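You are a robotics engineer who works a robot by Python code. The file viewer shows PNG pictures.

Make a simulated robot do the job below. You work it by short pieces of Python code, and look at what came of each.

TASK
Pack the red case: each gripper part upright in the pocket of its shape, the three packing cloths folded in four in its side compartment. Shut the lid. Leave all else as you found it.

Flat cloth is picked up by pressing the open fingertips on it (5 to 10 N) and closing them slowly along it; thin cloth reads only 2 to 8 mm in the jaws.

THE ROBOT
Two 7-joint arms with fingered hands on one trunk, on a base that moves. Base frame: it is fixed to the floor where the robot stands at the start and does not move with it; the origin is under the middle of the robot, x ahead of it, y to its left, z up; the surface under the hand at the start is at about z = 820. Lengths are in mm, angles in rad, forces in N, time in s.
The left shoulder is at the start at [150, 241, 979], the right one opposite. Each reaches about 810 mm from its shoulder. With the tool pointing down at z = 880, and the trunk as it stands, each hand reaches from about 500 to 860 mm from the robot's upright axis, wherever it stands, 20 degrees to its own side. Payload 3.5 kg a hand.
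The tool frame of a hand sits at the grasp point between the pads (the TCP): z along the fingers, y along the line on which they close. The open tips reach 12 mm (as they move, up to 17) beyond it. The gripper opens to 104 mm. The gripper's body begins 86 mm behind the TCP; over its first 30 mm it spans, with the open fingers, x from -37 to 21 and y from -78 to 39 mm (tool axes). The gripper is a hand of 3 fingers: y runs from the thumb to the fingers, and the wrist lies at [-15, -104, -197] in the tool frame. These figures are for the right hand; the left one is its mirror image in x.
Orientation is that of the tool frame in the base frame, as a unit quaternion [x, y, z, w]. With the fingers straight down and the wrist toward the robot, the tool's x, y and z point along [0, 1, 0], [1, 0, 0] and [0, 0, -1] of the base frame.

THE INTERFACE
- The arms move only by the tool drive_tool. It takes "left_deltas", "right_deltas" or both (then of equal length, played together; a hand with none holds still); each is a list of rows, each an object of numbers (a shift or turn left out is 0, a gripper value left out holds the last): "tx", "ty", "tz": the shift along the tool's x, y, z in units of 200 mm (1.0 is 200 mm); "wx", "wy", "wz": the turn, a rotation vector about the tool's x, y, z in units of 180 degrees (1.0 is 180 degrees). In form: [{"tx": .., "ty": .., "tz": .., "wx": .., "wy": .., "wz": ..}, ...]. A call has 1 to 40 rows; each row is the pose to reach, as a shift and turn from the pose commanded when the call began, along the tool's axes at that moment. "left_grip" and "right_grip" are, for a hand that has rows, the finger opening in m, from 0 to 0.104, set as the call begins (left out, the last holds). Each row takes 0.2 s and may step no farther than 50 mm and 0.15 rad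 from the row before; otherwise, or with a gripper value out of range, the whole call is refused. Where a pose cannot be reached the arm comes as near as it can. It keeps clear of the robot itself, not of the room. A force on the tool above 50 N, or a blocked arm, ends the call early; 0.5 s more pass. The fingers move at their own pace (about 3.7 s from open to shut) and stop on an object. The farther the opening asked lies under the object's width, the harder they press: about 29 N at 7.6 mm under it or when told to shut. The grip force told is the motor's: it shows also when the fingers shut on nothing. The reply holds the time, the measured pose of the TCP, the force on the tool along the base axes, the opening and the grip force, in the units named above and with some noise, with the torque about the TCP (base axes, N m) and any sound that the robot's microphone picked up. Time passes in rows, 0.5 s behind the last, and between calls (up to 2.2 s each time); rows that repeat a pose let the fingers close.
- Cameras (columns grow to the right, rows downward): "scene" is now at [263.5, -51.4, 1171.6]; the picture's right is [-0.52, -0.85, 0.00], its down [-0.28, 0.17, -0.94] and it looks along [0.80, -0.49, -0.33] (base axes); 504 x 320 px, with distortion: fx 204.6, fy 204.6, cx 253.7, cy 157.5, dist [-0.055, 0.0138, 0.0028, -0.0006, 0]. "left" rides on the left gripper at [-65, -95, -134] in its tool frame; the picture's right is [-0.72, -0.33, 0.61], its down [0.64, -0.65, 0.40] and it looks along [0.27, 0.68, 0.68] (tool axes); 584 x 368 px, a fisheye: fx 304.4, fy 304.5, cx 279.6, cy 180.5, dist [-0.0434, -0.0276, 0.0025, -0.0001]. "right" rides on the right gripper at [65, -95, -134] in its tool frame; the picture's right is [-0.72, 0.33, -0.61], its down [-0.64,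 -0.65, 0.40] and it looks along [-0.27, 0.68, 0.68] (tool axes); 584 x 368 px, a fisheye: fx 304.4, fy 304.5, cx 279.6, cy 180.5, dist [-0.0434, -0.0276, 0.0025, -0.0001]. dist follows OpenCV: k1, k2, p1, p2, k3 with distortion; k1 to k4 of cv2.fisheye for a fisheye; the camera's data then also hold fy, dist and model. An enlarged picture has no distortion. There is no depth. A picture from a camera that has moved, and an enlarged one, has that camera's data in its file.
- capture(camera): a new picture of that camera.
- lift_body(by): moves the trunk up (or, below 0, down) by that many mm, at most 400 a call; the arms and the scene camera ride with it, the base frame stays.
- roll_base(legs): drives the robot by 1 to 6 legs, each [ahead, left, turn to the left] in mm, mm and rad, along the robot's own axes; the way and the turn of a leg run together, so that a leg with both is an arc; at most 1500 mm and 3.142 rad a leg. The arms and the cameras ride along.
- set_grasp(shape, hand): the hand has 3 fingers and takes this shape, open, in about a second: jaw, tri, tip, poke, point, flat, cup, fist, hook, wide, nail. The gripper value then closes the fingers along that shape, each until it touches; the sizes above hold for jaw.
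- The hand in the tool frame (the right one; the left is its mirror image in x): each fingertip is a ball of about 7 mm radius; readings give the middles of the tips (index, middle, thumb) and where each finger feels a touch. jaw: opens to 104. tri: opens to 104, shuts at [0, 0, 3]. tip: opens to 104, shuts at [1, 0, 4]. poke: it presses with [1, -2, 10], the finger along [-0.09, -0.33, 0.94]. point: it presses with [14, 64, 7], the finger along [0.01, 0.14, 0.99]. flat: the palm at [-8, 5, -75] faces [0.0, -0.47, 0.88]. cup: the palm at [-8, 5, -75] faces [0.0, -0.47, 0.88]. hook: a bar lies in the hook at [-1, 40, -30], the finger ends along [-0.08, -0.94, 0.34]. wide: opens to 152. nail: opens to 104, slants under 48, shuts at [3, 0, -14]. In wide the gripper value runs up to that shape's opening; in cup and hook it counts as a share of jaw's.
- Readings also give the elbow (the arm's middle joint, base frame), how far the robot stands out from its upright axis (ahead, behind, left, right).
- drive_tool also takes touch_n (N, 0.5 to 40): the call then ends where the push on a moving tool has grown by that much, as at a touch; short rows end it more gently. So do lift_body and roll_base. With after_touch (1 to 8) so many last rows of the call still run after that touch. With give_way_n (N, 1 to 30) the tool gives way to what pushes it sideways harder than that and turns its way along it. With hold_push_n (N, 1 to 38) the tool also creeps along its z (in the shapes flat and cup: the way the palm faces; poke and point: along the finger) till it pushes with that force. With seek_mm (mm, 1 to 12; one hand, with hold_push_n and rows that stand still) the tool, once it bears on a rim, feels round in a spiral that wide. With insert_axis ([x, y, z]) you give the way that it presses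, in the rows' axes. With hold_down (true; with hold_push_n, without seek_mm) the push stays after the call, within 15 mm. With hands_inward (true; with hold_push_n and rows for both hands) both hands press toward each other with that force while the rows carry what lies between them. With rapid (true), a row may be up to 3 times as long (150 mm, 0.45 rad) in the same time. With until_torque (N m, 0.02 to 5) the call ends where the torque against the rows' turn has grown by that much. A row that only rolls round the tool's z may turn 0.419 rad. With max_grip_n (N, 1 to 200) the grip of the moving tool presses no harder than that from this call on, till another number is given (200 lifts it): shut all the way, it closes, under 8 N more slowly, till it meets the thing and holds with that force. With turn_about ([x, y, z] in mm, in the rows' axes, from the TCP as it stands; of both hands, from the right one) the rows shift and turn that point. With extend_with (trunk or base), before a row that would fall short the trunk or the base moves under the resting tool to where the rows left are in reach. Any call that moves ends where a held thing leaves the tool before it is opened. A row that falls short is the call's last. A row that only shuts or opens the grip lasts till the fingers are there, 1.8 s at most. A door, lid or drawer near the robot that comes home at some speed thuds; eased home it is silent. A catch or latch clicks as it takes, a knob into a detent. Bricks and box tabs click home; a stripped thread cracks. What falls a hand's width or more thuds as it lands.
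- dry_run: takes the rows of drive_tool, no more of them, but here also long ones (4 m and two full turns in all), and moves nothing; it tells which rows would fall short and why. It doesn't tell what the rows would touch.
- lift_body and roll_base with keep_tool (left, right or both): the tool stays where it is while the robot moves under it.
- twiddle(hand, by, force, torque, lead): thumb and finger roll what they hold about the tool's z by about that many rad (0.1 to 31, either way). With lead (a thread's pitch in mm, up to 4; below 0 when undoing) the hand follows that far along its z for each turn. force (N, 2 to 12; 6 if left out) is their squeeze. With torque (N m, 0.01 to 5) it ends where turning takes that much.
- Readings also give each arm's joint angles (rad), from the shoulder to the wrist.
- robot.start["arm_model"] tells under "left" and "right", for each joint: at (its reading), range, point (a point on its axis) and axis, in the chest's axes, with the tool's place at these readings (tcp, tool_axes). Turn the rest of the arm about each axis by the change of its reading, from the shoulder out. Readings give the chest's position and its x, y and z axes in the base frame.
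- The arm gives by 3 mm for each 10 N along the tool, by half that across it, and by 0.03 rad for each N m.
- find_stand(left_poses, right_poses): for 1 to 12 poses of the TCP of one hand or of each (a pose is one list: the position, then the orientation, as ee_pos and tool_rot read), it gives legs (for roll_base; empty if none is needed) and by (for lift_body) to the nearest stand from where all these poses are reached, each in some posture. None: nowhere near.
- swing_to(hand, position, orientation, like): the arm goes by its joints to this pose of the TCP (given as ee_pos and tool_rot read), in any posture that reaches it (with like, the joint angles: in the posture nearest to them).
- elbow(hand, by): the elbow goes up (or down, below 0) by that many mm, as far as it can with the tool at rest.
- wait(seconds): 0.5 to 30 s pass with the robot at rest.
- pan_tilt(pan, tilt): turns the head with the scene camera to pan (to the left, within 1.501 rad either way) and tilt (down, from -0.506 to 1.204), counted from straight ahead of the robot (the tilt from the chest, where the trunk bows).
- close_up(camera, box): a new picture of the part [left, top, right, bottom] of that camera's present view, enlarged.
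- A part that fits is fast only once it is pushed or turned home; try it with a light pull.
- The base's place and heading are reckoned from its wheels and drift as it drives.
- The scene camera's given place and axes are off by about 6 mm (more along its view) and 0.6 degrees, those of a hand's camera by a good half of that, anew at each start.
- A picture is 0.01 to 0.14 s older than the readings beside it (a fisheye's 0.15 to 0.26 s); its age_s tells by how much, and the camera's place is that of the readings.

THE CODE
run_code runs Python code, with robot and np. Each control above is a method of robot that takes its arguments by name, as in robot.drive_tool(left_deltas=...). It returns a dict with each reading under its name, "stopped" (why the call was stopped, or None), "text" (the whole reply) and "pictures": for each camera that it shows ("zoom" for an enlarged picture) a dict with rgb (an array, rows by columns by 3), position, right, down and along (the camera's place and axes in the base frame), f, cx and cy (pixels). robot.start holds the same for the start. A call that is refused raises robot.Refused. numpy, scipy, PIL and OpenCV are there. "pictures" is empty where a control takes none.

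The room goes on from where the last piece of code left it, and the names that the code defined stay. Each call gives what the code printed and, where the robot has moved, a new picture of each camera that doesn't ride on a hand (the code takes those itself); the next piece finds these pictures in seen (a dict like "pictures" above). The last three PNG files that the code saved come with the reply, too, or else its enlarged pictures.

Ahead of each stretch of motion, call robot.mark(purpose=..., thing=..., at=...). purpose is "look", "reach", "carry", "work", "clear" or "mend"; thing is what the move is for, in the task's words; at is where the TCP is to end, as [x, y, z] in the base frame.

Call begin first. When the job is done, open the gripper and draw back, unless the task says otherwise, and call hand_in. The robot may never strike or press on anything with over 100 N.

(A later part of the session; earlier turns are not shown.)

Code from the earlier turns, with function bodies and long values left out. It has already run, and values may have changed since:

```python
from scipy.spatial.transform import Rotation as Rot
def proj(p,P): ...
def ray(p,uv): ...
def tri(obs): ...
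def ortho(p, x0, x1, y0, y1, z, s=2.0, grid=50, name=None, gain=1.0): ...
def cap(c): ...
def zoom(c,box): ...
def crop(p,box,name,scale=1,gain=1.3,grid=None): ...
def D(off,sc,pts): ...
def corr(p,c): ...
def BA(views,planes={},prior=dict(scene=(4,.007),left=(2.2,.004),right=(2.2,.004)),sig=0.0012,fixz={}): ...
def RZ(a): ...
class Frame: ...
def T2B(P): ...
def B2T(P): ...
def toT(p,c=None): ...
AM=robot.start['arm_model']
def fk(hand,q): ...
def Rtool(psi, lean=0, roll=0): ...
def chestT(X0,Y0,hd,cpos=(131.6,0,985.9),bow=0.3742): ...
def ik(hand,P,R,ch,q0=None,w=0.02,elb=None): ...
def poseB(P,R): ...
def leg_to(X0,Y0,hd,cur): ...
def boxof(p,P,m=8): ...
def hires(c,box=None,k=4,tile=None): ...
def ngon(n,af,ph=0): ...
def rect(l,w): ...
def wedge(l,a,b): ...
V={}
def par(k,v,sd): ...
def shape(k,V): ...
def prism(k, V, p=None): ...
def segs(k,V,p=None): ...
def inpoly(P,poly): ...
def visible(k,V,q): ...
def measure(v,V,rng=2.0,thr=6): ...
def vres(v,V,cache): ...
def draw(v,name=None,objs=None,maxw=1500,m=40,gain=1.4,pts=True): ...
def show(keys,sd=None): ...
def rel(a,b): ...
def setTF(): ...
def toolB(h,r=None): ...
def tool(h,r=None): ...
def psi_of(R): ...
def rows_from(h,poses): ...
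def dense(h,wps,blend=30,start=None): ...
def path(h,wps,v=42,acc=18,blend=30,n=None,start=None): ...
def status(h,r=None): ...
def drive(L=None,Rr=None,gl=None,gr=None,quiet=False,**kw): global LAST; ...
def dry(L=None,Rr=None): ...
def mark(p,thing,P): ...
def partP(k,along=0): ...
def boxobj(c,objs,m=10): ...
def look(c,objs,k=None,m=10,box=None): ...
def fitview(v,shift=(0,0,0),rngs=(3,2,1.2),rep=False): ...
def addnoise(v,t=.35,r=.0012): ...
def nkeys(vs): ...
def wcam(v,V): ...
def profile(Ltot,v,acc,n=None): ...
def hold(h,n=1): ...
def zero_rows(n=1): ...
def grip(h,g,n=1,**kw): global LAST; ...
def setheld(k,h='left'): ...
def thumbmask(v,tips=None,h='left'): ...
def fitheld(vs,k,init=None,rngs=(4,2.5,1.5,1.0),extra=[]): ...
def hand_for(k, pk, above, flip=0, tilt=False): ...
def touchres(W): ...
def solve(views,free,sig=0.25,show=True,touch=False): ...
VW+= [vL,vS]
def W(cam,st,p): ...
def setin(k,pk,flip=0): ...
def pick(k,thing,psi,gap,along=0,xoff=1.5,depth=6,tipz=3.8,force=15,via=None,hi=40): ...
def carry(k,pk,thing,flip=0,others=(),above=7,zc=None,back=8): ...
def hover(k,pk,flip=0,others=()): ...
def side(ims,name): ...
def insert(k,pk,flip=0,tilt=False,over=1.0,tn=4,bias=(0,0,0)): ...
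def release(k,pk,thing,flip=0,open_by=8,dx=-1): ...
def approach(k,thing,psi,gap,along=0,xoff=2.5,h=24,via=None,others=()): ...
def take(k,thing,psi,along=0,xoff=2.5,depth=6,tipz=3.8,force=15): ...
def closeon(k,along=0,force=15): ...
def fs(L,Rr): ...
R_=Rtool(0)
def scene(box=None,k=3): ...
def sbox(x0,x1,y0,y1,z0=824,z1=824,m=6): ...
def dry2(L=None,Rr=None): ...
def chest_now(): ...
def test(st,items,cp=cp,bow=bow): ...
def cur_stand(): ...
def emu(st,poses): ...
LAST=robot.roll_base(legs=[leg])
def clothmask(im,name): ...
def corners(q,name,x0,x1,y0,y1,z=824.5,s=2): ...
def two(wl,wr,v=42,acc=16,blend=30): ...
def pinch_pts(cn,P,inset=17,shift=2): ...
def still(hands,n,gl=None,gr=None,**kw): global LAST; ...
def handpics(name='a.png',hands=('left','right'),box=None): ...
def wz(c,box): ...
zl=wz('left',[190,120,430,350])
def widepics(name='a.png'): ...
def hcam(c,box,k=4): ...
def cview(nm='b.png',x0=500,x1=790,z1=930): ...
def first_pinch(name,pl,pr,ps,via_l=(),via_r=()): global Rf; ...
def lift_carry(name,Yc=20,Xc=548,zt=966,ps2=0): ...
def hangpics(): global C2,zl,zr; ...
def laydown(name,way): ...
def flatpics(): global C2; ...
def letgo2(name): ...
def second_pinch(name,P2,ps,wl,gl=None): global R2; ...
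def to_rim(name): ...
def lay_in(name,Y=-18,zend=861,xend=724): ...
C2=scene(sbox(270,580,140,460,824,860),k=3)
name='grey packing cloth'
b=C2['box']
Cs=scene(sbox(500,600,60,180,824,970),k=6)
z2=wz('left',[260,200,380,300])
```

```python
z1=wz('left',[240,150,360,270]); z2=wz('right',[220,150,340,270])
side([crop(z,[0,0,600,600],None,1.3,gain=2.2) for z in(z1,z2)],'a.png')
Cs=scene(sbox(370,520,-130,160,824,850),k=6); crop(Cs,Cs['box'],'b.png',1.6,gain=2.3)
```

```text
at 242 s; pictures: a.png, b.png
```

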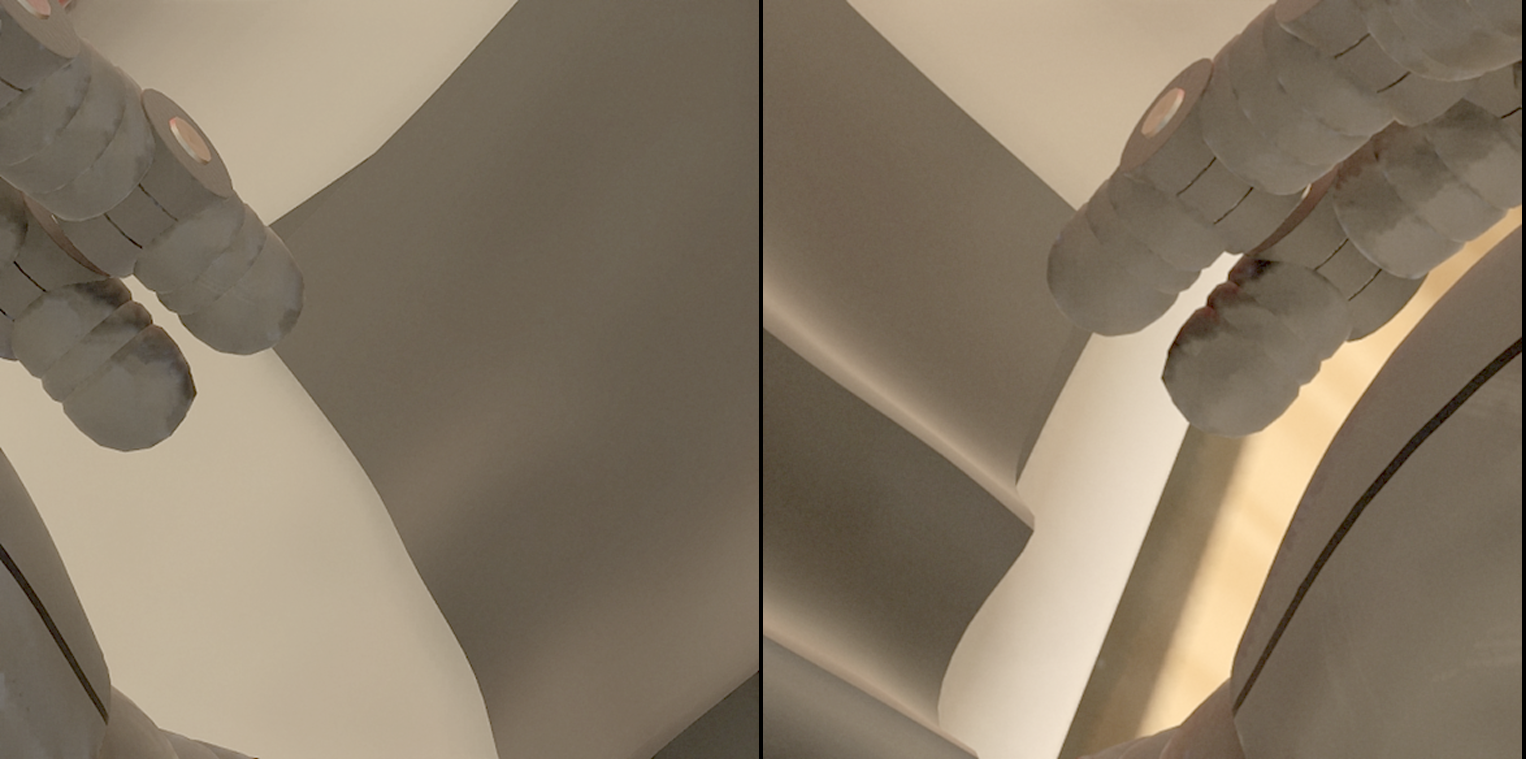

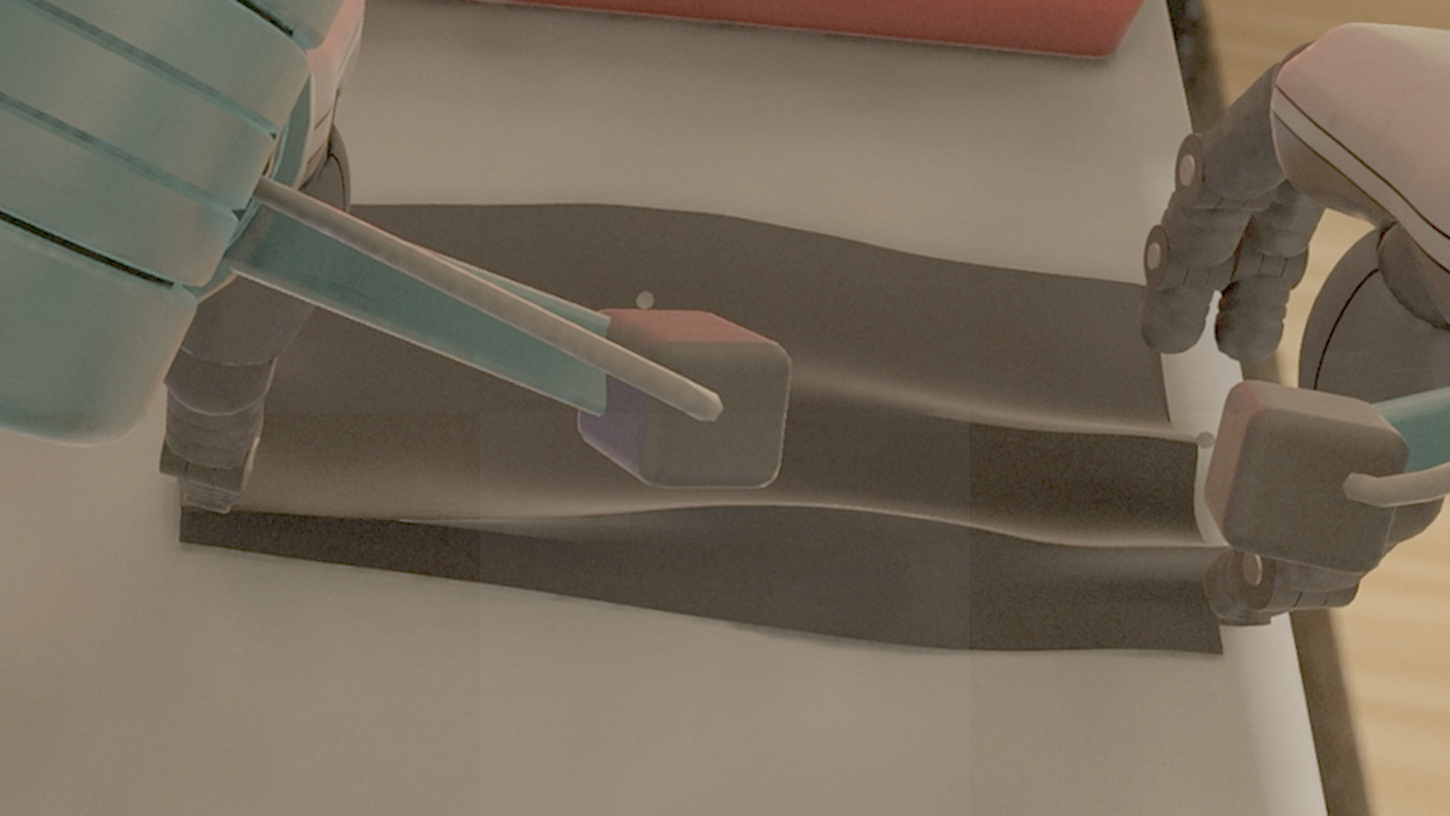

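```python
hl=hcam('left',[200,100,420,320],k=2) if False else None
zl=wz('left',[170,60,500,368]); zr=wz('right',[60,60,390,368])
im1=ortho(zl,370,530,60,170,825,s=5,grid=10,gain=1.8); im2=ortho(zr,370,530,-140,-30,825,s=5,grid=10,gain=1.8)
side([im1,im2],'a.png')
```

```text
at 242 s; pictures: a.png
```

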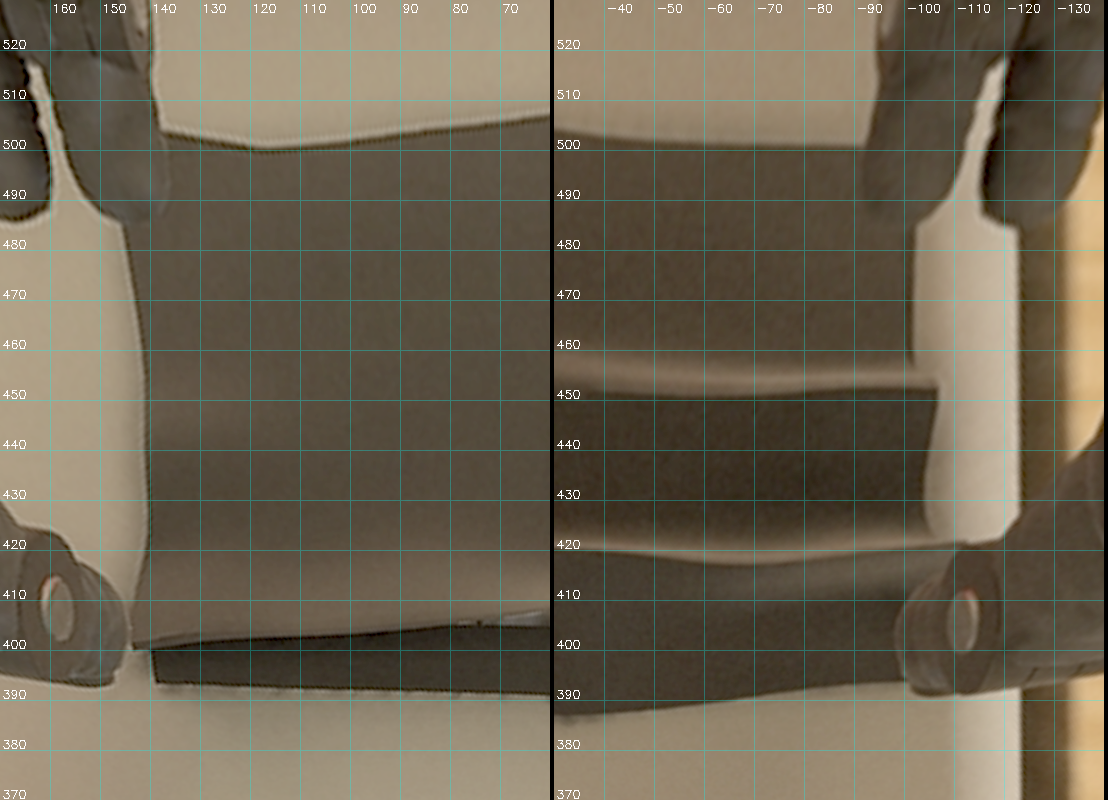

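```python
print(len(VW),[(v['cam'],v['st'],np.asarray(v['p']['rgb']).shape) for v in VW])
ims=[]
for i,v in enumerate(VW):
    c=wcam(v,V)
    uv=proj(c,np.array([[850,108,1065.],[850,321,1065],[850,-104,1065],[781,108,880]]))
    print(i,v['cam'],c['position'].round(0),uv.round(0).tolist())
```

```text
10 [('left', 0, (1840, 2920, 3)), ('right', 0, (1840, 2920, 3)), ('scene', 0, (1600, 2520, 3)), ('scene', 0, (960, 1512, 3)), ('scene', 1, (1920, 3024, 3)), ('left', 1, (1840, 2920, 3)), ('right', 1, (1840, 2920, 3)), ('left', 1, (1104, 1752, 3)), ('left', 1, (1472, 2336, 3)), ('scene', 1, (1920, 3024, 3))]
0 left [ 386.  223. 1263.] [[2035.0, -232.0], [1496.0, 42.0], [2456.0, -337.0], [2308.0, 263.0]]
1 right [ 451.  -77. 1299.] [[1348.0, 264.0], [1051.0, -113.0], [1724.0, 816.0], [933.0, 615.0]]
2 scene [ 244.  110. 1115.] [[1987.0, -99.0], [1491.0, -141.0], [2696.0, -59.0], [1795.0, 395.0]]
3 scene [ 209.  163. 1143.] [[-10000.0, -10000.0], [1526.0, 267.0], [-10000.0, -10000.0], [1856.0, 746.0]]
4 scene [ 280.  150. 1144.] [[2631.0, 515.0], [2024.0, 438.0], [3762.0, 623.0], [2417.0, 1043.0]]
5 left [ 464.  120. 1263.] [[1324.0, 349.0], [864.0, 885.0], [1806.0, -107.0], [1771.0, 776.0]]
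6 right [ 381. -176. 1299.] [[740.0, -215.0], [455.0, -350.0], [1162.0, 66.0], [466.0, 199.0]]
7 left [ 649.  575. 1054.] [[-10000.0, -10000.0], [-10000.0, -10000.0], [-10000.0, -10000.0], [-10000.0, -10000.0]]
8 left [ 637.  213. 1030.] [[836.0, -436.0], [87.0, 481.0], [1441.0, -623.0], [1642.0, 213.0]]
9 scene [ 280.  149. 1143.] [[2630.0, 513.0], [2023.0, 438.0], [3762.0, 619.0], [2417.0, 1042.0]]
at 242 s; pictures: none, as the robot has not moved
```

```python
CV=[wcam(v,V) for v in VW]
crop(CV[1],[950,0,1850,900],'a.png',1.2,gain=1.3,grid=100)
crop(CV[5],[750,50,1750,1000],'b.png',1.1,gain=1.3,grid=100)
crop(CV[4],[1900,300,3024,1150],'c.png',1.2,gain=1.3,grid=100)
```

```text
at 242 s; pictures: a.png, b.png, c.png
```

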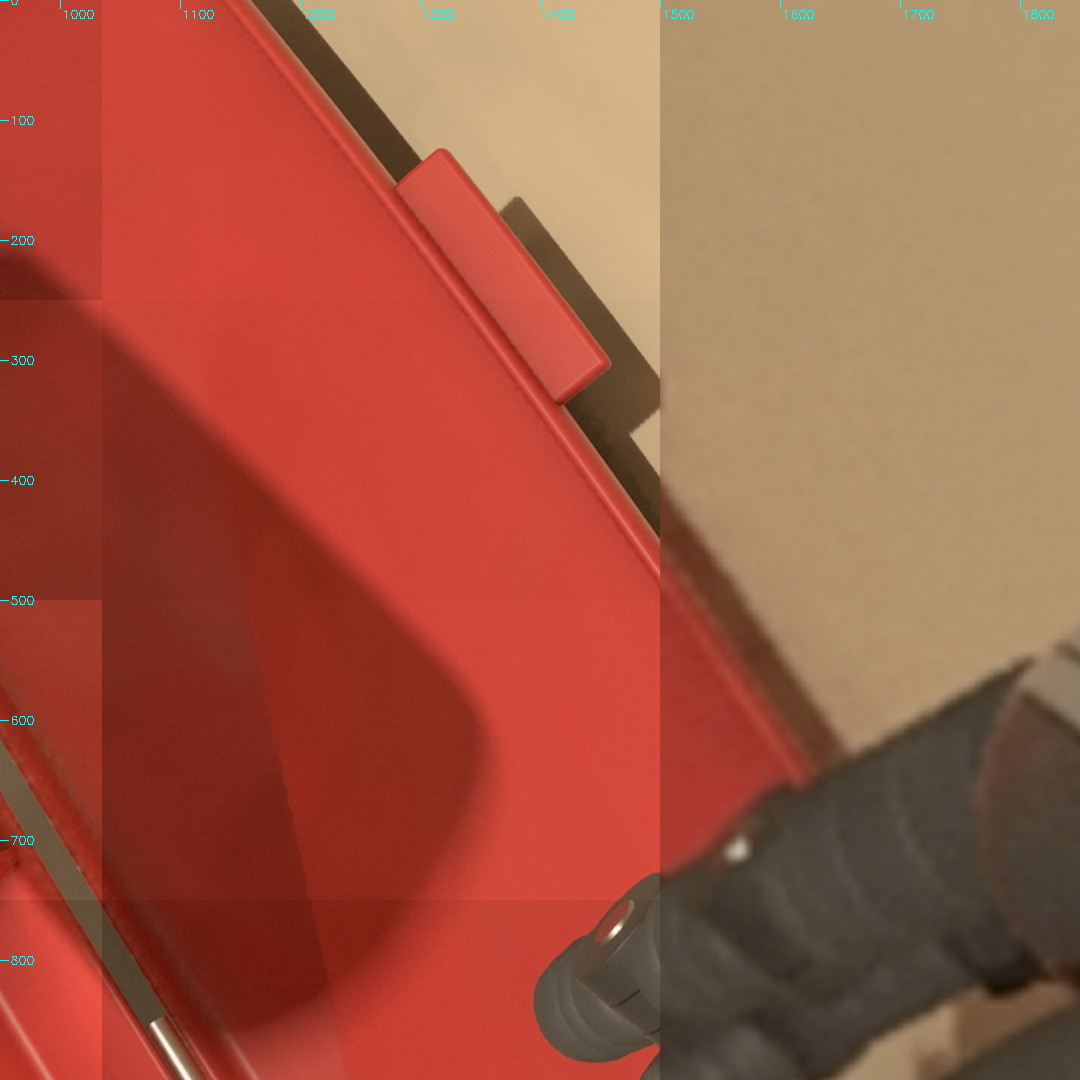

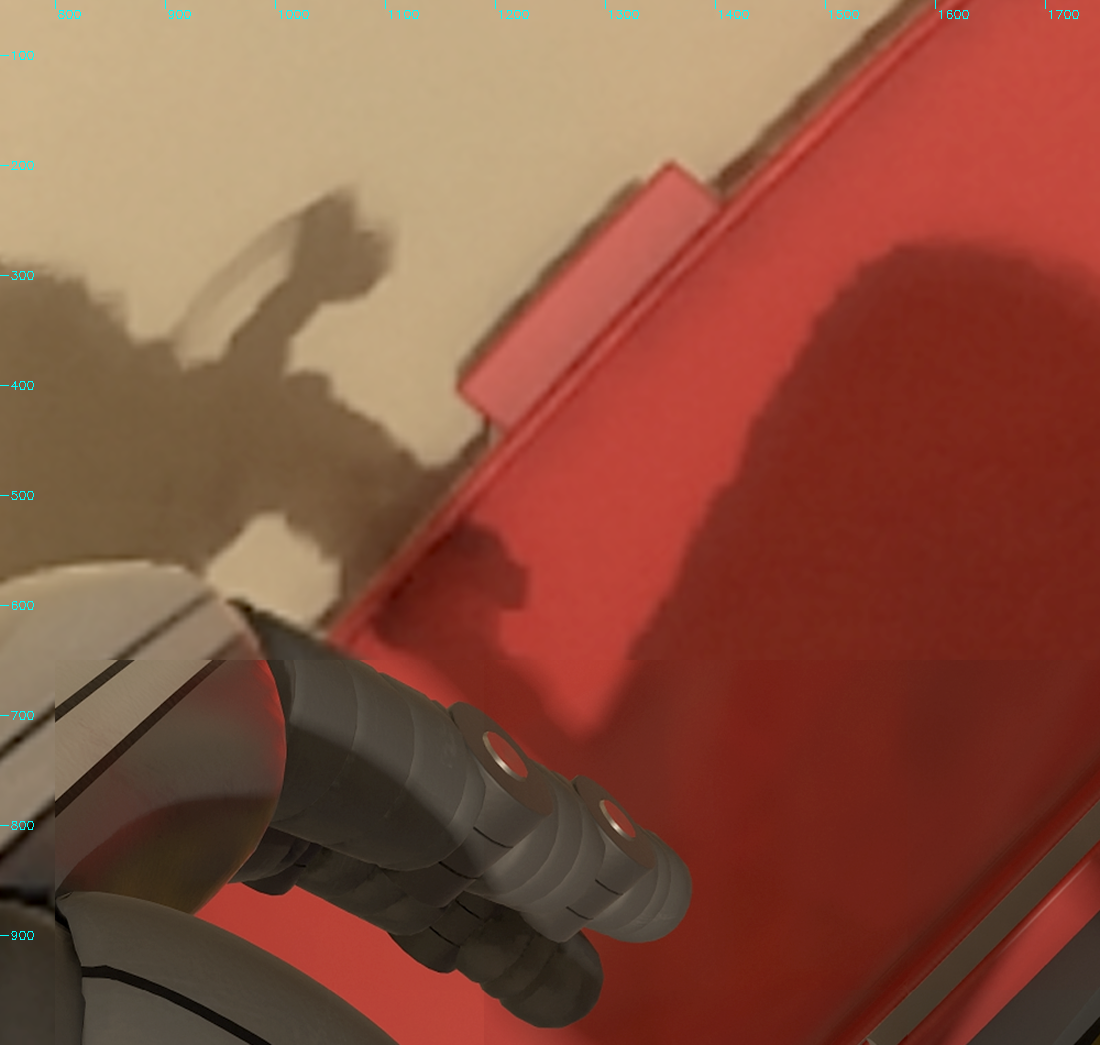

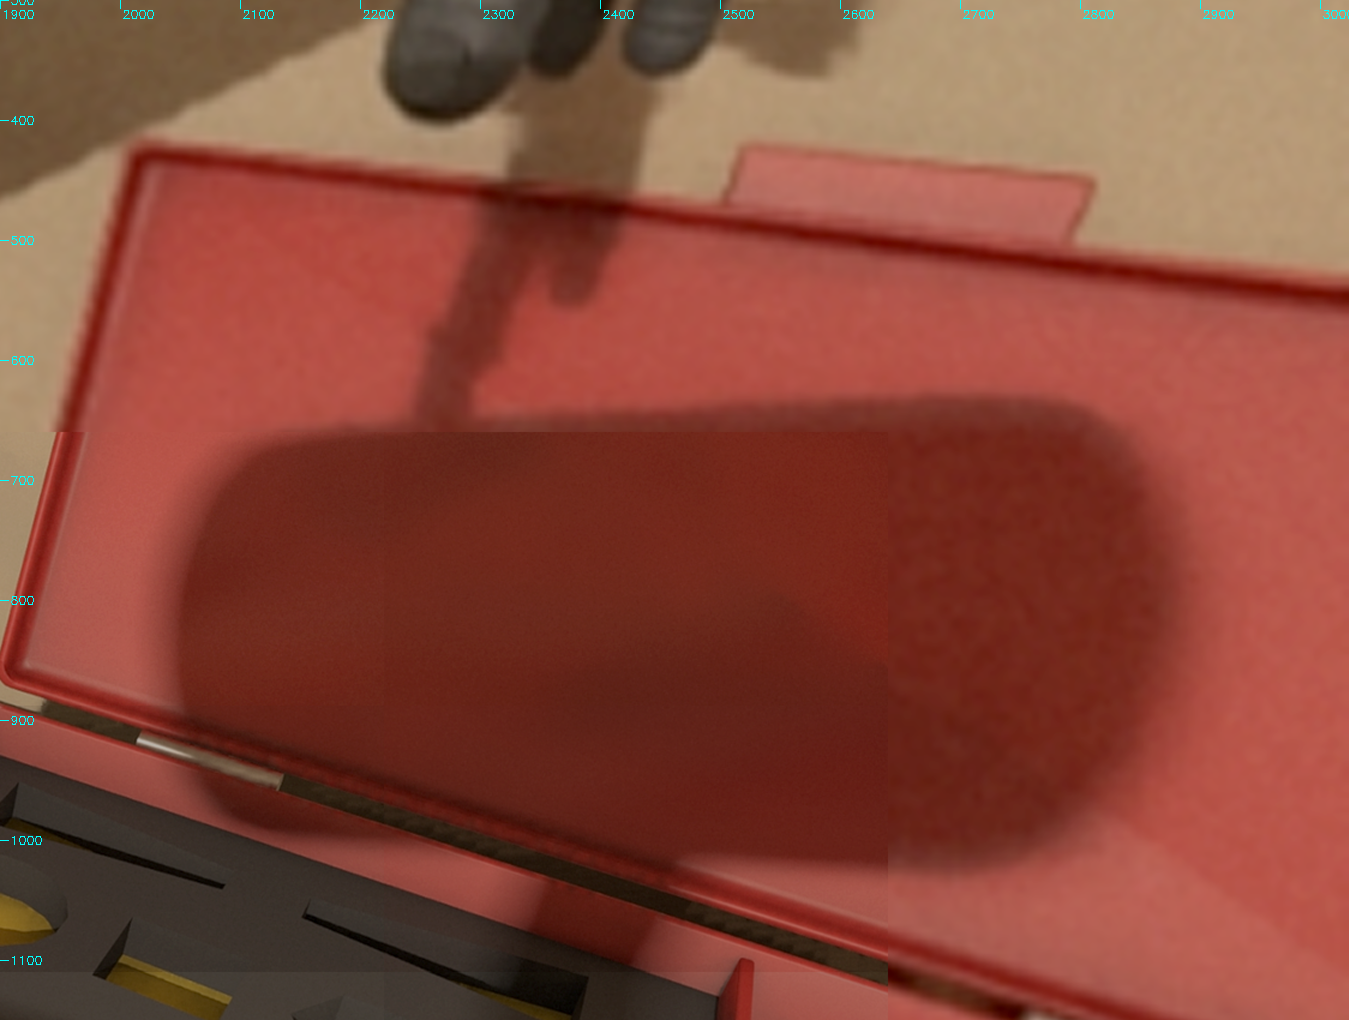

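```python
A=D(np.array([950,0]),1.2,dict(TL=(441,150),TR=(608,362),BL=(396,187),BR=(560,401)))
B=D(np.array([750,50]),1.1,dict(TL=(458,390),TR=(671,161),BL=(503,431),BR=(720,203)))
Cc=D(np.array([1900,300]),1.2,dict(TL=(742,146),TR=(1096,178),BL=(724,204),BR=(1072,242)))
for k in A:
    X,e=tri([(CV[1],A[k]),(CV[5],B[k]),(CV[4],Cc[k])]); d=X-[781.5,0,879.5]
    print(k,X.round(1),e,'r',np.hypot(d[0],d[2]).round(1),'ang',np.degrees(np.arctan2(d[2],-d[0])).round(1))
# wall from shadow not needed; lid's top-left corner with Y fixed
for uv,Y in [((133,146),321),((2,680),321)]:
    u=D(np.array([1900,300]),1.2,dict(a=uv))['a']; v=ray(CV[4],u)[0]; o=CV[4]['position']; X=o+v*(Y-o[1])/v[1]; d=X-[781.5,0,879.5]
    print(X.round(1),np.hypot(d[0],d[2]).round(1),np.degrees(np.arctan2(d[2],-d[0])).round(1))
print(LAST['text'][-1500:])
```

```text
TL [ 844.8  148.9 1091. ] [0.8, 1.0, 0.8] r 220.8 ang 106.7
TR [ 845.1   70.4 1091.8] [0.5, 0.5, 0.3] r 221.7 ang 106.7
BL [ 840.2  148.8 1075.7] [0.9, 1.1, 0.2] r 204.8 ang 106.6
BR [ 840.    69.8 1076.3] [0.4, 0.4, 0.1] r 205.4 ang 106.6
[ 828.1  321.  1073.9] 199.9 103.5
[788.8 321.  882.1] 7.8 160.5
time: 241.7
left_ee_pos: [431.8, -42.1, 882.5]
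left_tool_rot: [0.835, 0.55, -0.001, -0.001]
left_wrist_force: [0.0, -0.3, -0.8]
left_ft_torque: [0.0, -0.03, -0.01]
left_finger_gap: 49.6
left_finger_force: 0.0
left_shape: jaw
left_fingertips: [[-6.0, 32.3, 3.9], [11.3, 32.4, 5.0], [0.4, -32.9, 3.4]]
left_joint angles: [1.847, 0.368, -1.728, 2.267, 0.918, -1.648, 1.913]
left_elbow: [504.0, 238.0, 1120.0]
right_ee_pos: [348.9, -238.1, 882.3]
right_tool_rot: [0.834, 0.552, 0.0, 0.002]
right_wrist_force: [-0.7, -0.3, -0.4]
right_ft_torque: [0.02, -0.13, 0.03]
right_finger_gap: 49.6
right_finger_force: 0.1
right_shape: jaw
right_fingertips: [[5.6, 31.5, 3.6], [-11.4, 32.2, 4.1], [0.0, -33.1, 2.9]]
right_joint angles: [1.737, 0.946, -1.646, 2.51, -2.332, 1.536, -1.546]
right_elbow: [111.0, -455.0, 1095.0]
left joints allow a turn about the tool's z of: [4.538, -1.222]
right joints allow a turn about the tool's z of: [5.061, -0.873]
trunk travel left (down, up): [-206.0, 549.0]
robot x, y, heading: [15.5, 93.8, -0.396]
stands out: [500.0, 240.0, 390.0, 530.0]
chest position: [91.9, 61.5, 1111.6]
chest axes: [[0.8994, -0.3804, -0.2154], [0.3896, 0.921, 0.0], [0.1984, -0.0839, 0.9765]]
head pan, tilt: [0.12, 0.998]
at 242 s; pictures: none, as the robot has not moved
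```

```python
print(cur_stand())
```

```text
(np.float64(-21.76241582723247), np.float64(90.65573274392723), np.float64(0.14486776418694924))
at 242 s; pictures: none, as the robot has not moved
```

```python
HG=np.array([781.5,879.5])
def lidpose(th,phi,s,T=None,F=None,Y=112.,yaw=0):
    t=np.radians(th);p=np.radians(phi)
    u=np.array([-np.cos(t),np.sin(t)]);n=np.array([np.sin(t),np.cos(t)])
    y=np.array([np.sin(p),np.cos(p)]);z=np.array([np.cos(p),-np.sin(p)])
    M=HG+T[0]*u+T[1]*n+y*s/2 if T is not None else HG+F[0]*u+F[1]*n-y*s/2
    M=M-3.5*z
    R=Rtool(0,90-phi)@Rot.from_euler('y',np.radians(yaw)).as_matrix()
    return np.array([M[0],Y,M[1]]),R
def arc(phi0=70,phi1=32,yaw=0):
    P,R=lidpose(103.5,phi0,55,F=(250,29),yaw=yaw)
    out=[(P,R),lidpose(103.5,phi0,55,F=(215,29),yaw=yaw)]
    for th,ph in [(90,phi0),(75,phi0-4),(60,phi0-12),(45,phi1+16),(30,phi1+7),(15,phi1+2),(0,phi1)]:
        out.append(lidpose(th,ph,36,T=(211,4),yaw=yaw))
    return out
ch=chest_now(); qL=np.array(LAST['left_joint angles'])
print(np.array(AM['left']['range']).round(2).tolist())
for st in [(-21.7,90.7,0),(20,100,0),(20,100,-10),(20,100,-20),(0,95,-20),(20,100,-28)]:
  for yaw in (0,):
    q=qL.copy(); print(st,yaw)
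    for P,R in emu(st,arc(yaw=yaw)):
        q,e,pts=ik('left',P,R,ch,q); print('   ',P.round(0),round(e,1),q.round(2),'sw',np.linalg.norm(pts[5]-pts[1]).round(0),'elb',pts[3].round(0))
```

```text
[[-1.15, 2.97], [-0.4, 2.57], [-2.57, 2.57], [0.03, 2.51], [-2.86, 2.86], [-2.01, 2.01], [-3.0, 3.0]]
(-21.7, 90.7, 0) 0
    [ 841.  114. 1110.] 47.2 [ 1.97 -0.23 -1.17  0.2   0.76 -0.77  0.58] sw 583.0 elb [ 363.  237. 1169.]
    [ 833.  114. 1076.] 36.5 [ 1.9  -0.24 -0.94  0.2   0.51 -0.78  0.57] sw 583.0 elb [ 364.  235. 1156.]
    [ 801.  114. 1100.] 17.7 [ 1.94 -0.29 -0.54  0.2   0.18 -0.91  0.49] sw 583.0 elb [ 359.  231. 1175.]
    [ 746.  114. 1095.] 0.0 [ 1.65 -0.14 -0.61  0.94  0.1  -1.32  0.59] sw 544.0 elb [ 378.  272. 1088.]
    [ 693.  114. 1077.] 0.0 [ 1.4  -0.03 -0.69  1.45 -0.04 -1.46  0.69] sw 472.0 elb [ 368.  303. 1014.]
    [ 646.  114. 1046.] 0.0 [ 1.19  0.07 -0.8   1.78 -0.25 -1.46  0.8 ] sw 409.0 elb [342. 330. 953.]
    [ 609.  114. 1005.] 0.0 [ 1.    0.16 -0.94  1.95 -0.52 -1.38  0.95] sw 374.0 elb [307. 355. 907.]
    [586. 113. 955.] 0.0 [ 0.87  0.22 -1.05  1.96 -0.75 -1.3   1.12] sw 371.0 elb [274. 373. 878.]
    [577. 113. 901.] 0.0 [ 0.78  0.26 -1.13  1.87 -0.93 -1.24  1.3 ] sw 390.0 elb [251. 382. 862.]
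(20, 100, 0) 0
    [ 799.  105. 1110.] 20.5 [ 1.97 -0.29 -0.74  0.2   0.37 -0.91  0.53] sw 583.0 elb [ 356.  227. 1179.]
    [ 791.  105. 1076.] 9.5 [ 1.91 -0.32 -0.5   0.2   0.11 -0.92  0.52] sw 583.0 elb [ 358.  224. 1165.]
    [ 759.  105. 1100.] 0.0 [ 1.8  -0.25 -0.52  0.57  0.1  -1.21  0.53] sw 573.0 elb [ 369.  242. 1136.]
    [ 704.  104. 1095.] 0.0 [ 1.54 -0.14 -0.59  1.21  0.03 -1.5   0.6 ] sw 510.0 elb [ 374.  273. 1057.]
    [ 651.  104. 1077.] 0.0 [ 1.33 -0.06 -0.68  1.63 -0.1  -1.6   0.68] sw 440.0 elb [360. 296. 995.]
    [ 604.  104. 1046.] 0.0 [ 1.14  0.04 -0.83  1.93 -0.31 -1.58  0.78] sw 379.0 elb [333. 321. 940.]
    [ 568.  104. 1005.] 0.0 [ 0.97  0.14 -1.    2.07 -0.58 -1.5   0.93] sw 347.0 elb [298. 349. 897.]
    [544. 104. 955.] 0.0 [ 0.84  0.22 -1.14  2.07 -0.81 -1.42  1.1 ] sw 346.0 elb [266. 371. 871.]
    [535. 104. 901.] 0.0 [ 0.76  0.26 -1.22  1.98 -0.97 -1.36  1.28] sw 367.0 elb [243. 383. 857.]
(20, 100, -10) 0
    [ 784.  247. 1110.] 0.0 [ 2.07  0.15 -1.59  0.66  1.05 -1.06  0.82] sw 567.0 elb [ 372.  346. 1191.]
    [ 776.  246. 1076.] 0.0 [ 2.03  0.23 -1.62  0.86  0.98 -1.06  0.96] sw 552.0 elb [ 373.  372. 1177.]
    [ 745.  240. 1100.] 0.0 [ 2.09  0.31 -1.62  1.07  0.97 -1.18  1.05] sw 529.0 elb [ 364.  396. 1194.]
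    [ 691.  230. 1095.] 0.0 [ 2.11  0.46 -1.63  1.49  0.84 -1.31  1.3 ] sw 466.0 elb [ 351.  438. 1196.]
    [ 638.  221. 1077.] 0.0 [ 2.09  0.54 -1.67  1.85  0.63 -1.47  1.55] sw 395.0 elb [ 343.  462. 1186.]
    [ 592.  213. 1046.] 0.0 [ 2.02  0.55 -1.77  2.12  0.35 -1.68  1.76] sw 334.0 elb [ 347.  465. 1165.]
    [ 556.  206. 1005.] 0.0 [ 1.92  0.49 -1.93  2.25  0.05 -1.91  1.91] sw 303.0 elb [ 359.  448. 1133.]
    [533. 202. 955.] 0.0 [ 1.55  0.5  -1.84  2.24 -0.39 -1.99  1.72] sw 305.0 elb [ 350.  450. 1034.]
    [524. 201. 901.] 0.0 [ 1.42  0.47 -1.93  2.13 -0.57 -1.99  1.79] sw 331.0 elb [340. 442. 996.]
(20, 100, -20) 0
    [ 745.  385. 1110.] 0.0 [ 2.12  0.54 -1.64  1.09  0.97 -1.18  0.99] sw 526.0 elb [ 340.  462. 1194.]
    [ 737.  382. 1076.] 0.0 [ 2.07  0.6  -1.67  1.21  0.92 -1.17  1.09] sw 509.0 elb [ 337.  476. 1180.]
    [ 708.  371. 1100.] 0.0 [ 2.13  0.65 -1.65  1.36  0.93 -1.28  1.14] sw 487.0 elb [ 325.  489. 1193.]
    [ 655.  352. 1095.] 0.0 [ 2.15  0.75 -1.66  1.71  0.83 -1.41  1.34] sw 424.0 elb [ 306.  516. 1191.]
    [ 606.  334. 1077.] 0.0 [ 2.13  0.82 -1.7   2.05  0.63 -1.57  1.56] sw 351.0 elb [ 296.  532. 1179.]
    [ 562.  318. 1046.] 0.0 [ 2.05  0.82 -1.8   2.31  0.34 -1.78  1.76] sw 288.0 elb [ 303.  531. 1160.]
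    [ 527.  305. 1005.] 0.0 [ 1.51  0.78 -1.54  2.43 -0.23 -1.99  1.54] sw 258.0 elb [ 307.  523. 1044.]
    [505. 297. 955.] 0.0 [ 1.23  0.75 -1.56  2.4  -0.63 -1.99  1.5 ] sw 265.0 elb [286. 514. 981.]
    [497. 294. 901.] 0.0 [ 1.13  0.72 -1.68  2.28 -0.79 -1.97  1.61] sw 295.0 elb [274. 508. 955.]
(0, 95, -20) 0
    [ 762.  396. 1110.] 0.0 [ 2.1   0.5  -1.63  0.95  1.   -1.12  0.91] sw 542.0 elb [ 347.  449. 1191.]
    [ 754.  393. 1076.] 0.0 [ 2.06  0.56 -1.66  1.09  0.94 -1.12  1.02] sw 526.0 elb [ 343.  466. 1177.]
    [ 725.  383. 1100.] 0.0 [ 2.12  0.62 -1.65  1.26  0.94 -1.22  1.07] sw 503.0 elb [ 330.  482. 1190.]
    [ 673.  363. 1095.] 0.0 [ 2.14  0.75 -1.66  1.63  0.83 -1.36  1.29] sw 440.0 elb [ 309.  514. 1188.]
    [ 623.  345. 1077.] 0.0 [ 2.11  0.83 -1.69  1.98  0.62 -1.51  1.52] sw 366.0 elb [ 295.  534. 1175.]
    [ 579.  329. 1046.] 0.0 [ 2.03  0.85 -1.78  2.25  0.32 -1.71  1.72] sw 302.0 elb [ 298.  538. 1154.]
    [ 544.  316. 1005.] 0.0 [ 1.9   0.78 -1.94  2.38 -0.02 -1.93  1.86] sw 270.0 elb [ 314.  524. 1123.]
    [522. 308. 955.] 0.0 [ 1.44  0.78 -1.75  2.36 -0.48 -1.99  1.67] sw 275.0 elb [ 300.  522. 1023.]
    [514. 305. 901.] 0.0 [ 1.31  0.74 -1.83  2.25 -0.66 -1.99  1.75] sw 303.0 elb [292. 513. 989.]
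(20, 100, -28) 0
    [ 697.  489. 1110.] 0.0 [ 2.16  0.81 -1.66  1.31  0.93 -1.26  1.03] sw 495.0 elb [ 295.  530. 1187.]
    [ 689.  485. 1076.] 0.0 [ 2.11  0.86 -1.68  1.42  0.88 -1.25  1.13] sw 478.0 elb [ 289.  541. 1173.]
    [ 661.  470. 1100.] 0.0 [ 2.17  0.9  -1.66  1.54  0.9  -1.35  1.15] sw 456.0 elb [ 278.  549. 1183.]
    [ 613.  444. 1095.] 0.0 [ 2.19  0.99 -1.66  1.86  0.81 -1.49  1.33] sw 392.0 elb [ 256.  568. 1178.]
    [ 566.  419. 1077.] 0.0 [ 2.16  1.06 -1.7   2.19  0.62 -1.63  1.54] sw 318.0 elb [ 244.  580. 1166.]
    [ 525.  397. 1046.] 0.0 [ 2.06  1.05 -1.8   2.45  0.32 -1.84  1.73] sw 253.0 elb [ 252.  578. 1148.]
    [ 492.  379. 1005.] 14.2 [ 1.07  0.87 -1.1   2.49 -0.46 -1.99  1.27] sw 240.0 elb [251. 545. 976.]
    [472. 368. 955.] 4.9 [ 0.95  0.9  -1.33  2.49 -0.77 -1.98  1.4 ] sw 240.0 elb [227. 549. 956.]
    [464. 364. 901.] 0.0 [ 0.85  0.89 -1.44  2.39 -0.93 -1.95  1.54] sw 268.0 elb [210. 547. 938.]
at 242 s; pictures: none, as the robot has not moved
```

```python
wl=[((428,235,925),R_),((475,385,1010),Rtool(0,10))]
for ps in (-89,-87.5,-85.5):
    R2=Rtool(ps); P2=np.array([446,20.5,838.])
    wr=[((432,-70,895),Rtool(-25)),(P2+[0,-10,42],Rtool(ps+6)),(P2+[0,0,22],R2),(P2,R2)]
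    L,Rr=two(wl,wr,v=36,acc=14,blend=25); t=dry2(L,Rr); print(ps,len(L),t)
    if 'every row' in t: break
for (a,Ra),(b_,Rb) in zip(L,Rr): print(a.round(0),b_.round(0),round(psi_of(Rb)))
```

```text
-89 17 every row is in reach
[415. 131. 884.] [415. -85. 883.] -1
[417. 142. 888.] [418. -83. 885.] -5
[419. 161. 896.] [423. -78. 888.] -12
[421. 181. 904.] [427. -74. 892.] -19
[424. 200. 911.] [432. -69. 895.] -25
[426. 220. 919.] [434. -60. 893.] -32
[430. 239. 928.] [435. -51. 891.] -39
[435. 257. 937.] [437. -42. 890.] -45
[440. 275. 948.] [438. -33. 888.] -52
[446. 293. 958.] [440. -23. 886.] -59
[452. 310. 968.] [442. -14. 885.] -65
[457. 328. 978.] [443.  -5. 883.] -72
[463. 346. 988.] [445.   4. 881.] -79
[468. 364. 998.] [446.  14. 872.] -85
[ 473.  378. 1006.] [446.  20. 852.] -89
[ 475.  385. 1010.] [446.  21. 839.] -89
[ 475.  385. 1010.] [446.  21. 838.] -89
at 242 s; pictures: scene
```

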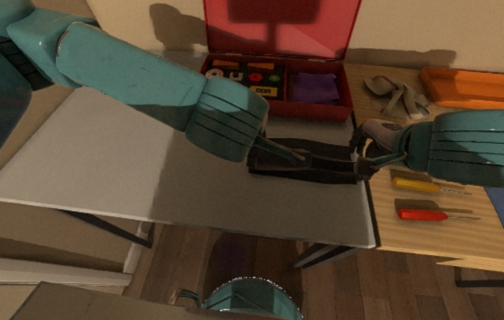

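```python
ok=second_pinch(name,(446,20.5,837.5),-89,wl,gl=40); print(ok)
zr=wz('right',[60,60,390,368]); crop(zr,[0,0,600,600],'a.png',1.4,gain=1.9)
C2=scene(sbox(330,600,-140,200,824,860),k=4); ortho(C2,330,590,-150,190,826,s=2.5,grid=50,name='b.png',gain=1.8);
```

```text
17 every row is in reach
t=245.2 left P=[ 474.3  386.  1009.7] psi=0.2 zax=[ 0.177 -0.003 -0.984] F=[ 0.1 -0.8 -1. ] gap=39.8 gf=0.1 tips=[[-5.7, 26.6, 3.6], [11.6, 27.0, 3.2], [0.1, -27.4, 3.1]] elbow=[ 168.  620. 1136.] q=[2.11, 1.36, -1.6, 2.35, 1.12, -1.29, 1.07] stop=None
    ["left joints allow a turn about the tool's z of: [3.84, -1.92]", "right joints allow a turn about the tool's z of: [3.491, -2.618]"]
t=245.2 right P=[446.5  20.8 838.1] psi=-88.8 zax=[-0.002 -0.002 -1.   ] F=[-0.6 -0.4  0.5] gap=49.6 gf=0.0 tips=[[5.6, 31.5, 3.6], [-11.4, 32.2, 4.1], [0.0, -33.1, 2.9]] elbow=[ 379. -126. 1147.] q=[1.96, 0.01, -2.01, 1.57, -1.44, 1.78, -0.1] stop=None
    ["left joints allow a turn about the tool's z of: [3.84, -1.92]", "right joints allow a turn about the tool's z of: [3.491, -2.618]"]
t=246.2 right P=[446.6  20.7 833. ] psi=-88.7 zax=[ 0.  0. -1.] F=[-0.3 -0.7  8.5] gap=50.0 gf=0.1 tips=[[5.6, 31.5, 3.6], [-11.4, 32.2, 4.1], [0.0, -33.1, 2.9]] elbow=[ 380. -126. 1144.] q=[1.95, 0.0, -2.02, 1.57, -1.46, 1.77, -0.1] stop=None
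    ['left_mean force: [-0.23, -0.86, -1.0]', 'right_mean force: [-0.51, -0.33, 2.61]', "right joints allow a turn about the tool's z of: [3.491, -2.618]"]
t=250.6 right P=[445.5  20.7 833.8] psi=-88.7 zax=[ 0.    -0.002 -1.   ] F=[-1.3 -0.9  8.4] gap=0.0 gf=24.7 tips=[[4.9, 1.3, 3.4], [-6.9, 1.0, 4.3], [0.0, -14.9, 2.8]] elbow=[ 380. -126. 1144.] q=[1.95, 0.0, -2.02, 1.57, -1.45, 1.78, -0.09] stop=None
    ['left_mean force: [-0.23, -0.83, -1.07]', 'right_mean force: [-1.28, 0.02, 8.49]', "right joints allow a turn about the tool's z of: [3.491, -2.618]"]
True
at 251 s; pictures: scene, a.png, b.png
```

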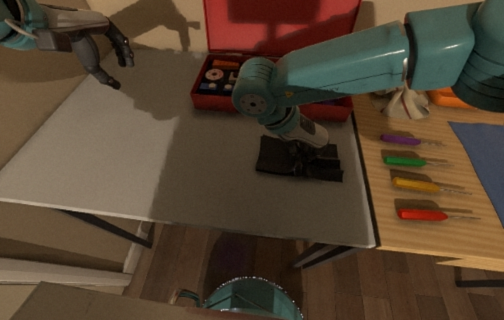

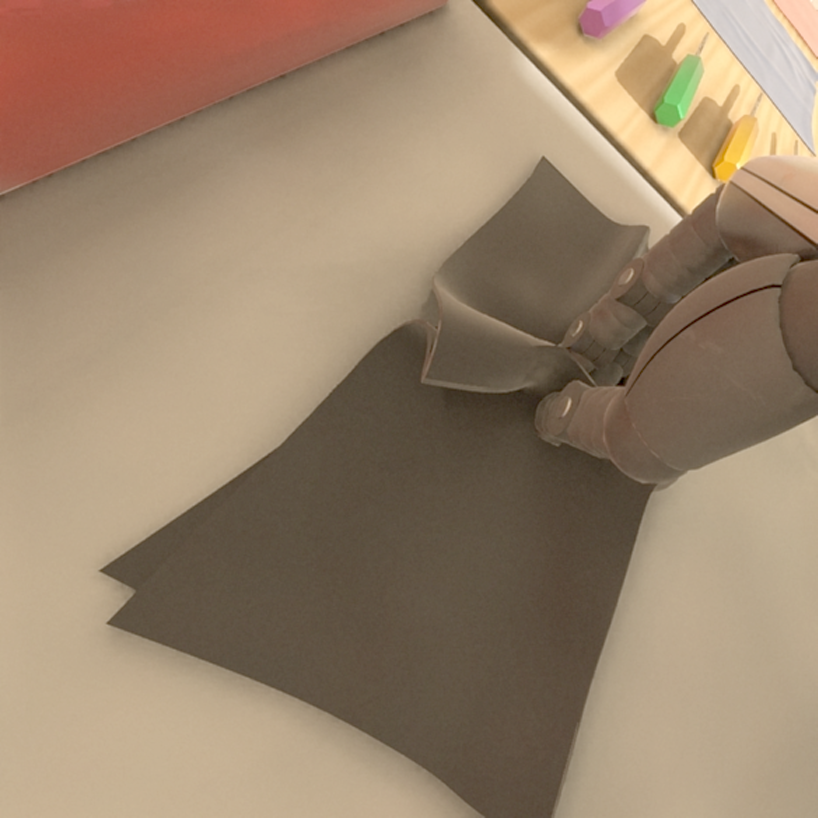

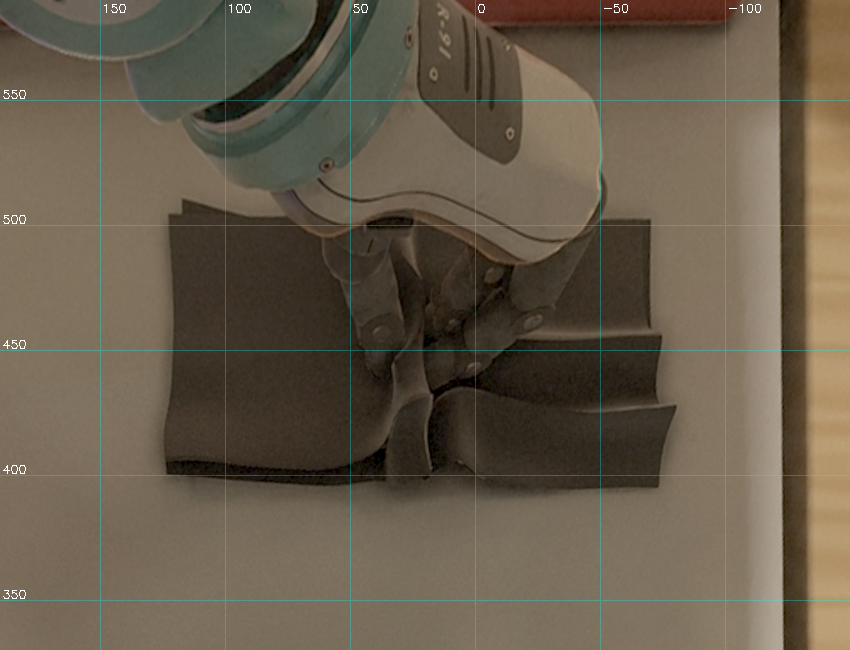

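```python
to_rim(name)
```

```text
23 every row is in reach
t=255.5 right P=[495.9 -14.7 965.5] psi=-0.2 zax=[-0.001  0.003 -1.   ] F=[-0.8 -0.1  0.7] gap=0.0 gf=24.7 tips=[[4.9, 1.3, 3.4], [-6.6, 2.4, 3.8], [0.0, -14.9, 2.8]] elbow=[ 318. -291. 1230.] q=[2.3, 0.57, -1.95, 2.1, -1.91, 1.24, -1.53] stop=None
    ["right joints allow a turn about the tool's z of: [5.236, -0.873]"]
at 256 s; pictures: scene, b.png, a.png
```

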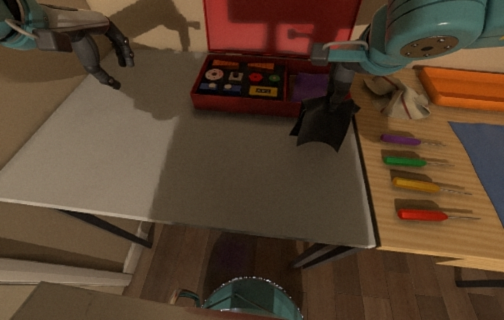

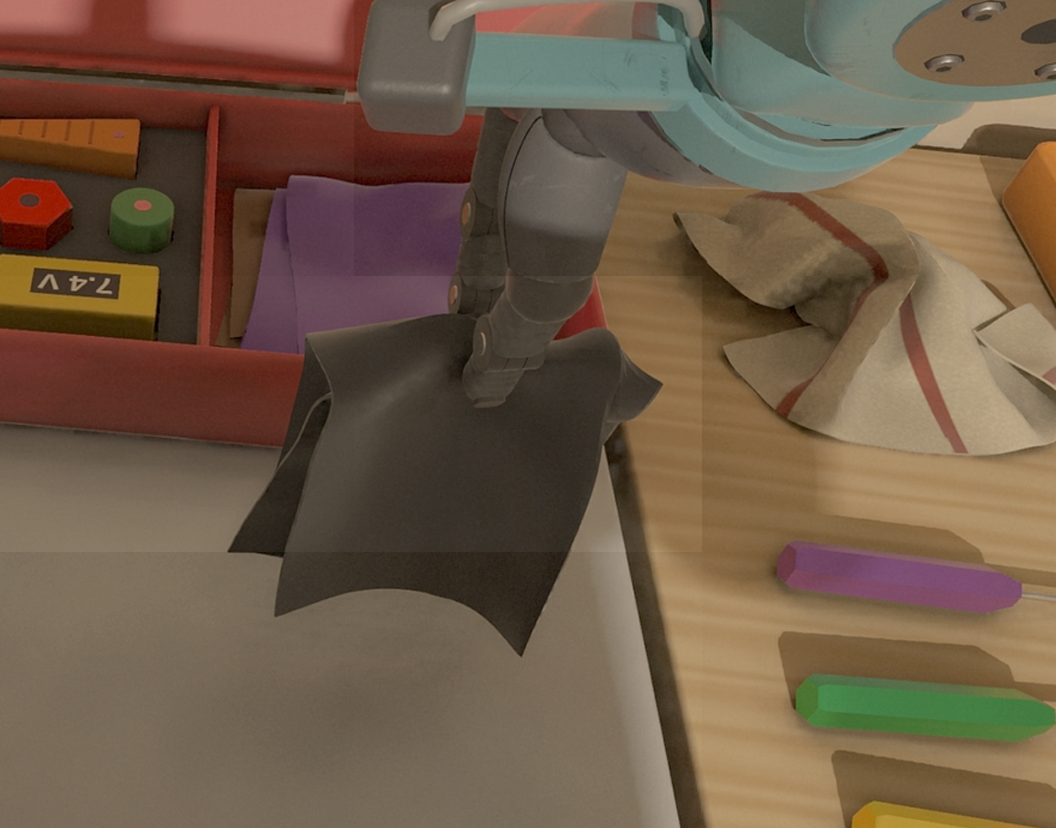

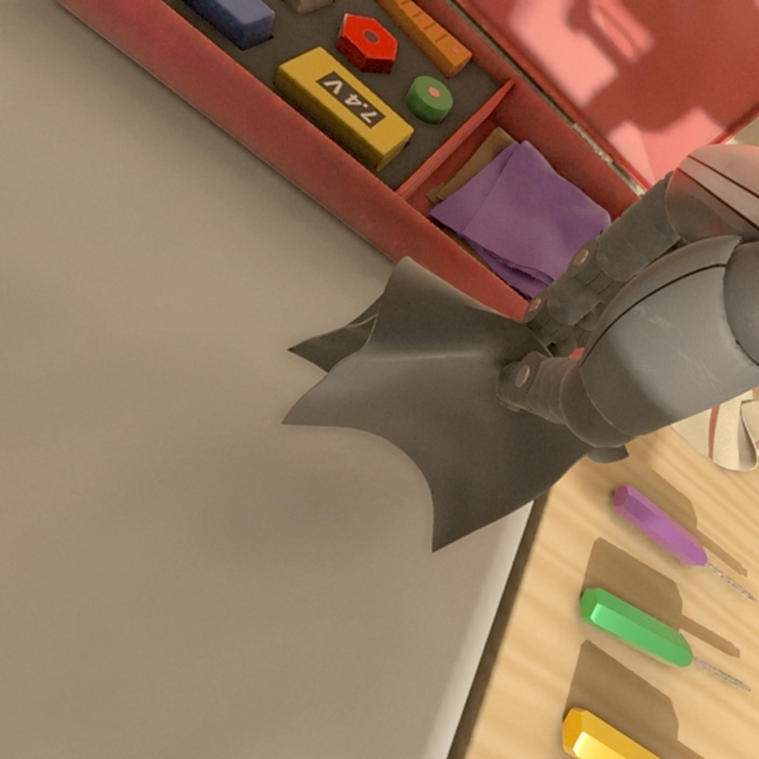

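```python
C2=scene(sbox(420,600,-140,120,824,1000),k=5); zr=wz('right',[60,60,390,368])
b=np.array(C2['box'][:2])
S=D(b,1.2,dict(c1=(229,551),c2=(275,615),c3=(522,656),topL=(307,335),mid=(400,590),pBL=(291,178)))
H=D(np.array([0,0]),1.3,dict(c1=(289,349),c2=(282,423),c3=(434,550),topL=(407,258),mid=(385,440),pBL=(526,141)))
for k in S:
    X,e=tri([(C2,S[k]),(zr,H[k])]); print(k,X.round(1),e)
print(tool('right')[0])
```

```text
c1 [480.1  55.8 867.6] [0.3, 0.3]
c2 [454.1  37.1 864.2] [0.2, 0.2]
c3 [440.4 -50.5 873.1] [0.4, 0.4]
topL [493.2  44.5 964.6] [0.3, 0.3]
mid [469.7  -7.3 867.3] [2.4, 2.4]
pBL [746.8  28.5 854.3] [0.3, 0.3]
[495.89655032 -14.71805323 965.5       ]
at 256 s; pictures: 1213_zoom.png, 1214_zoom.png, 1215_zoom.png
```

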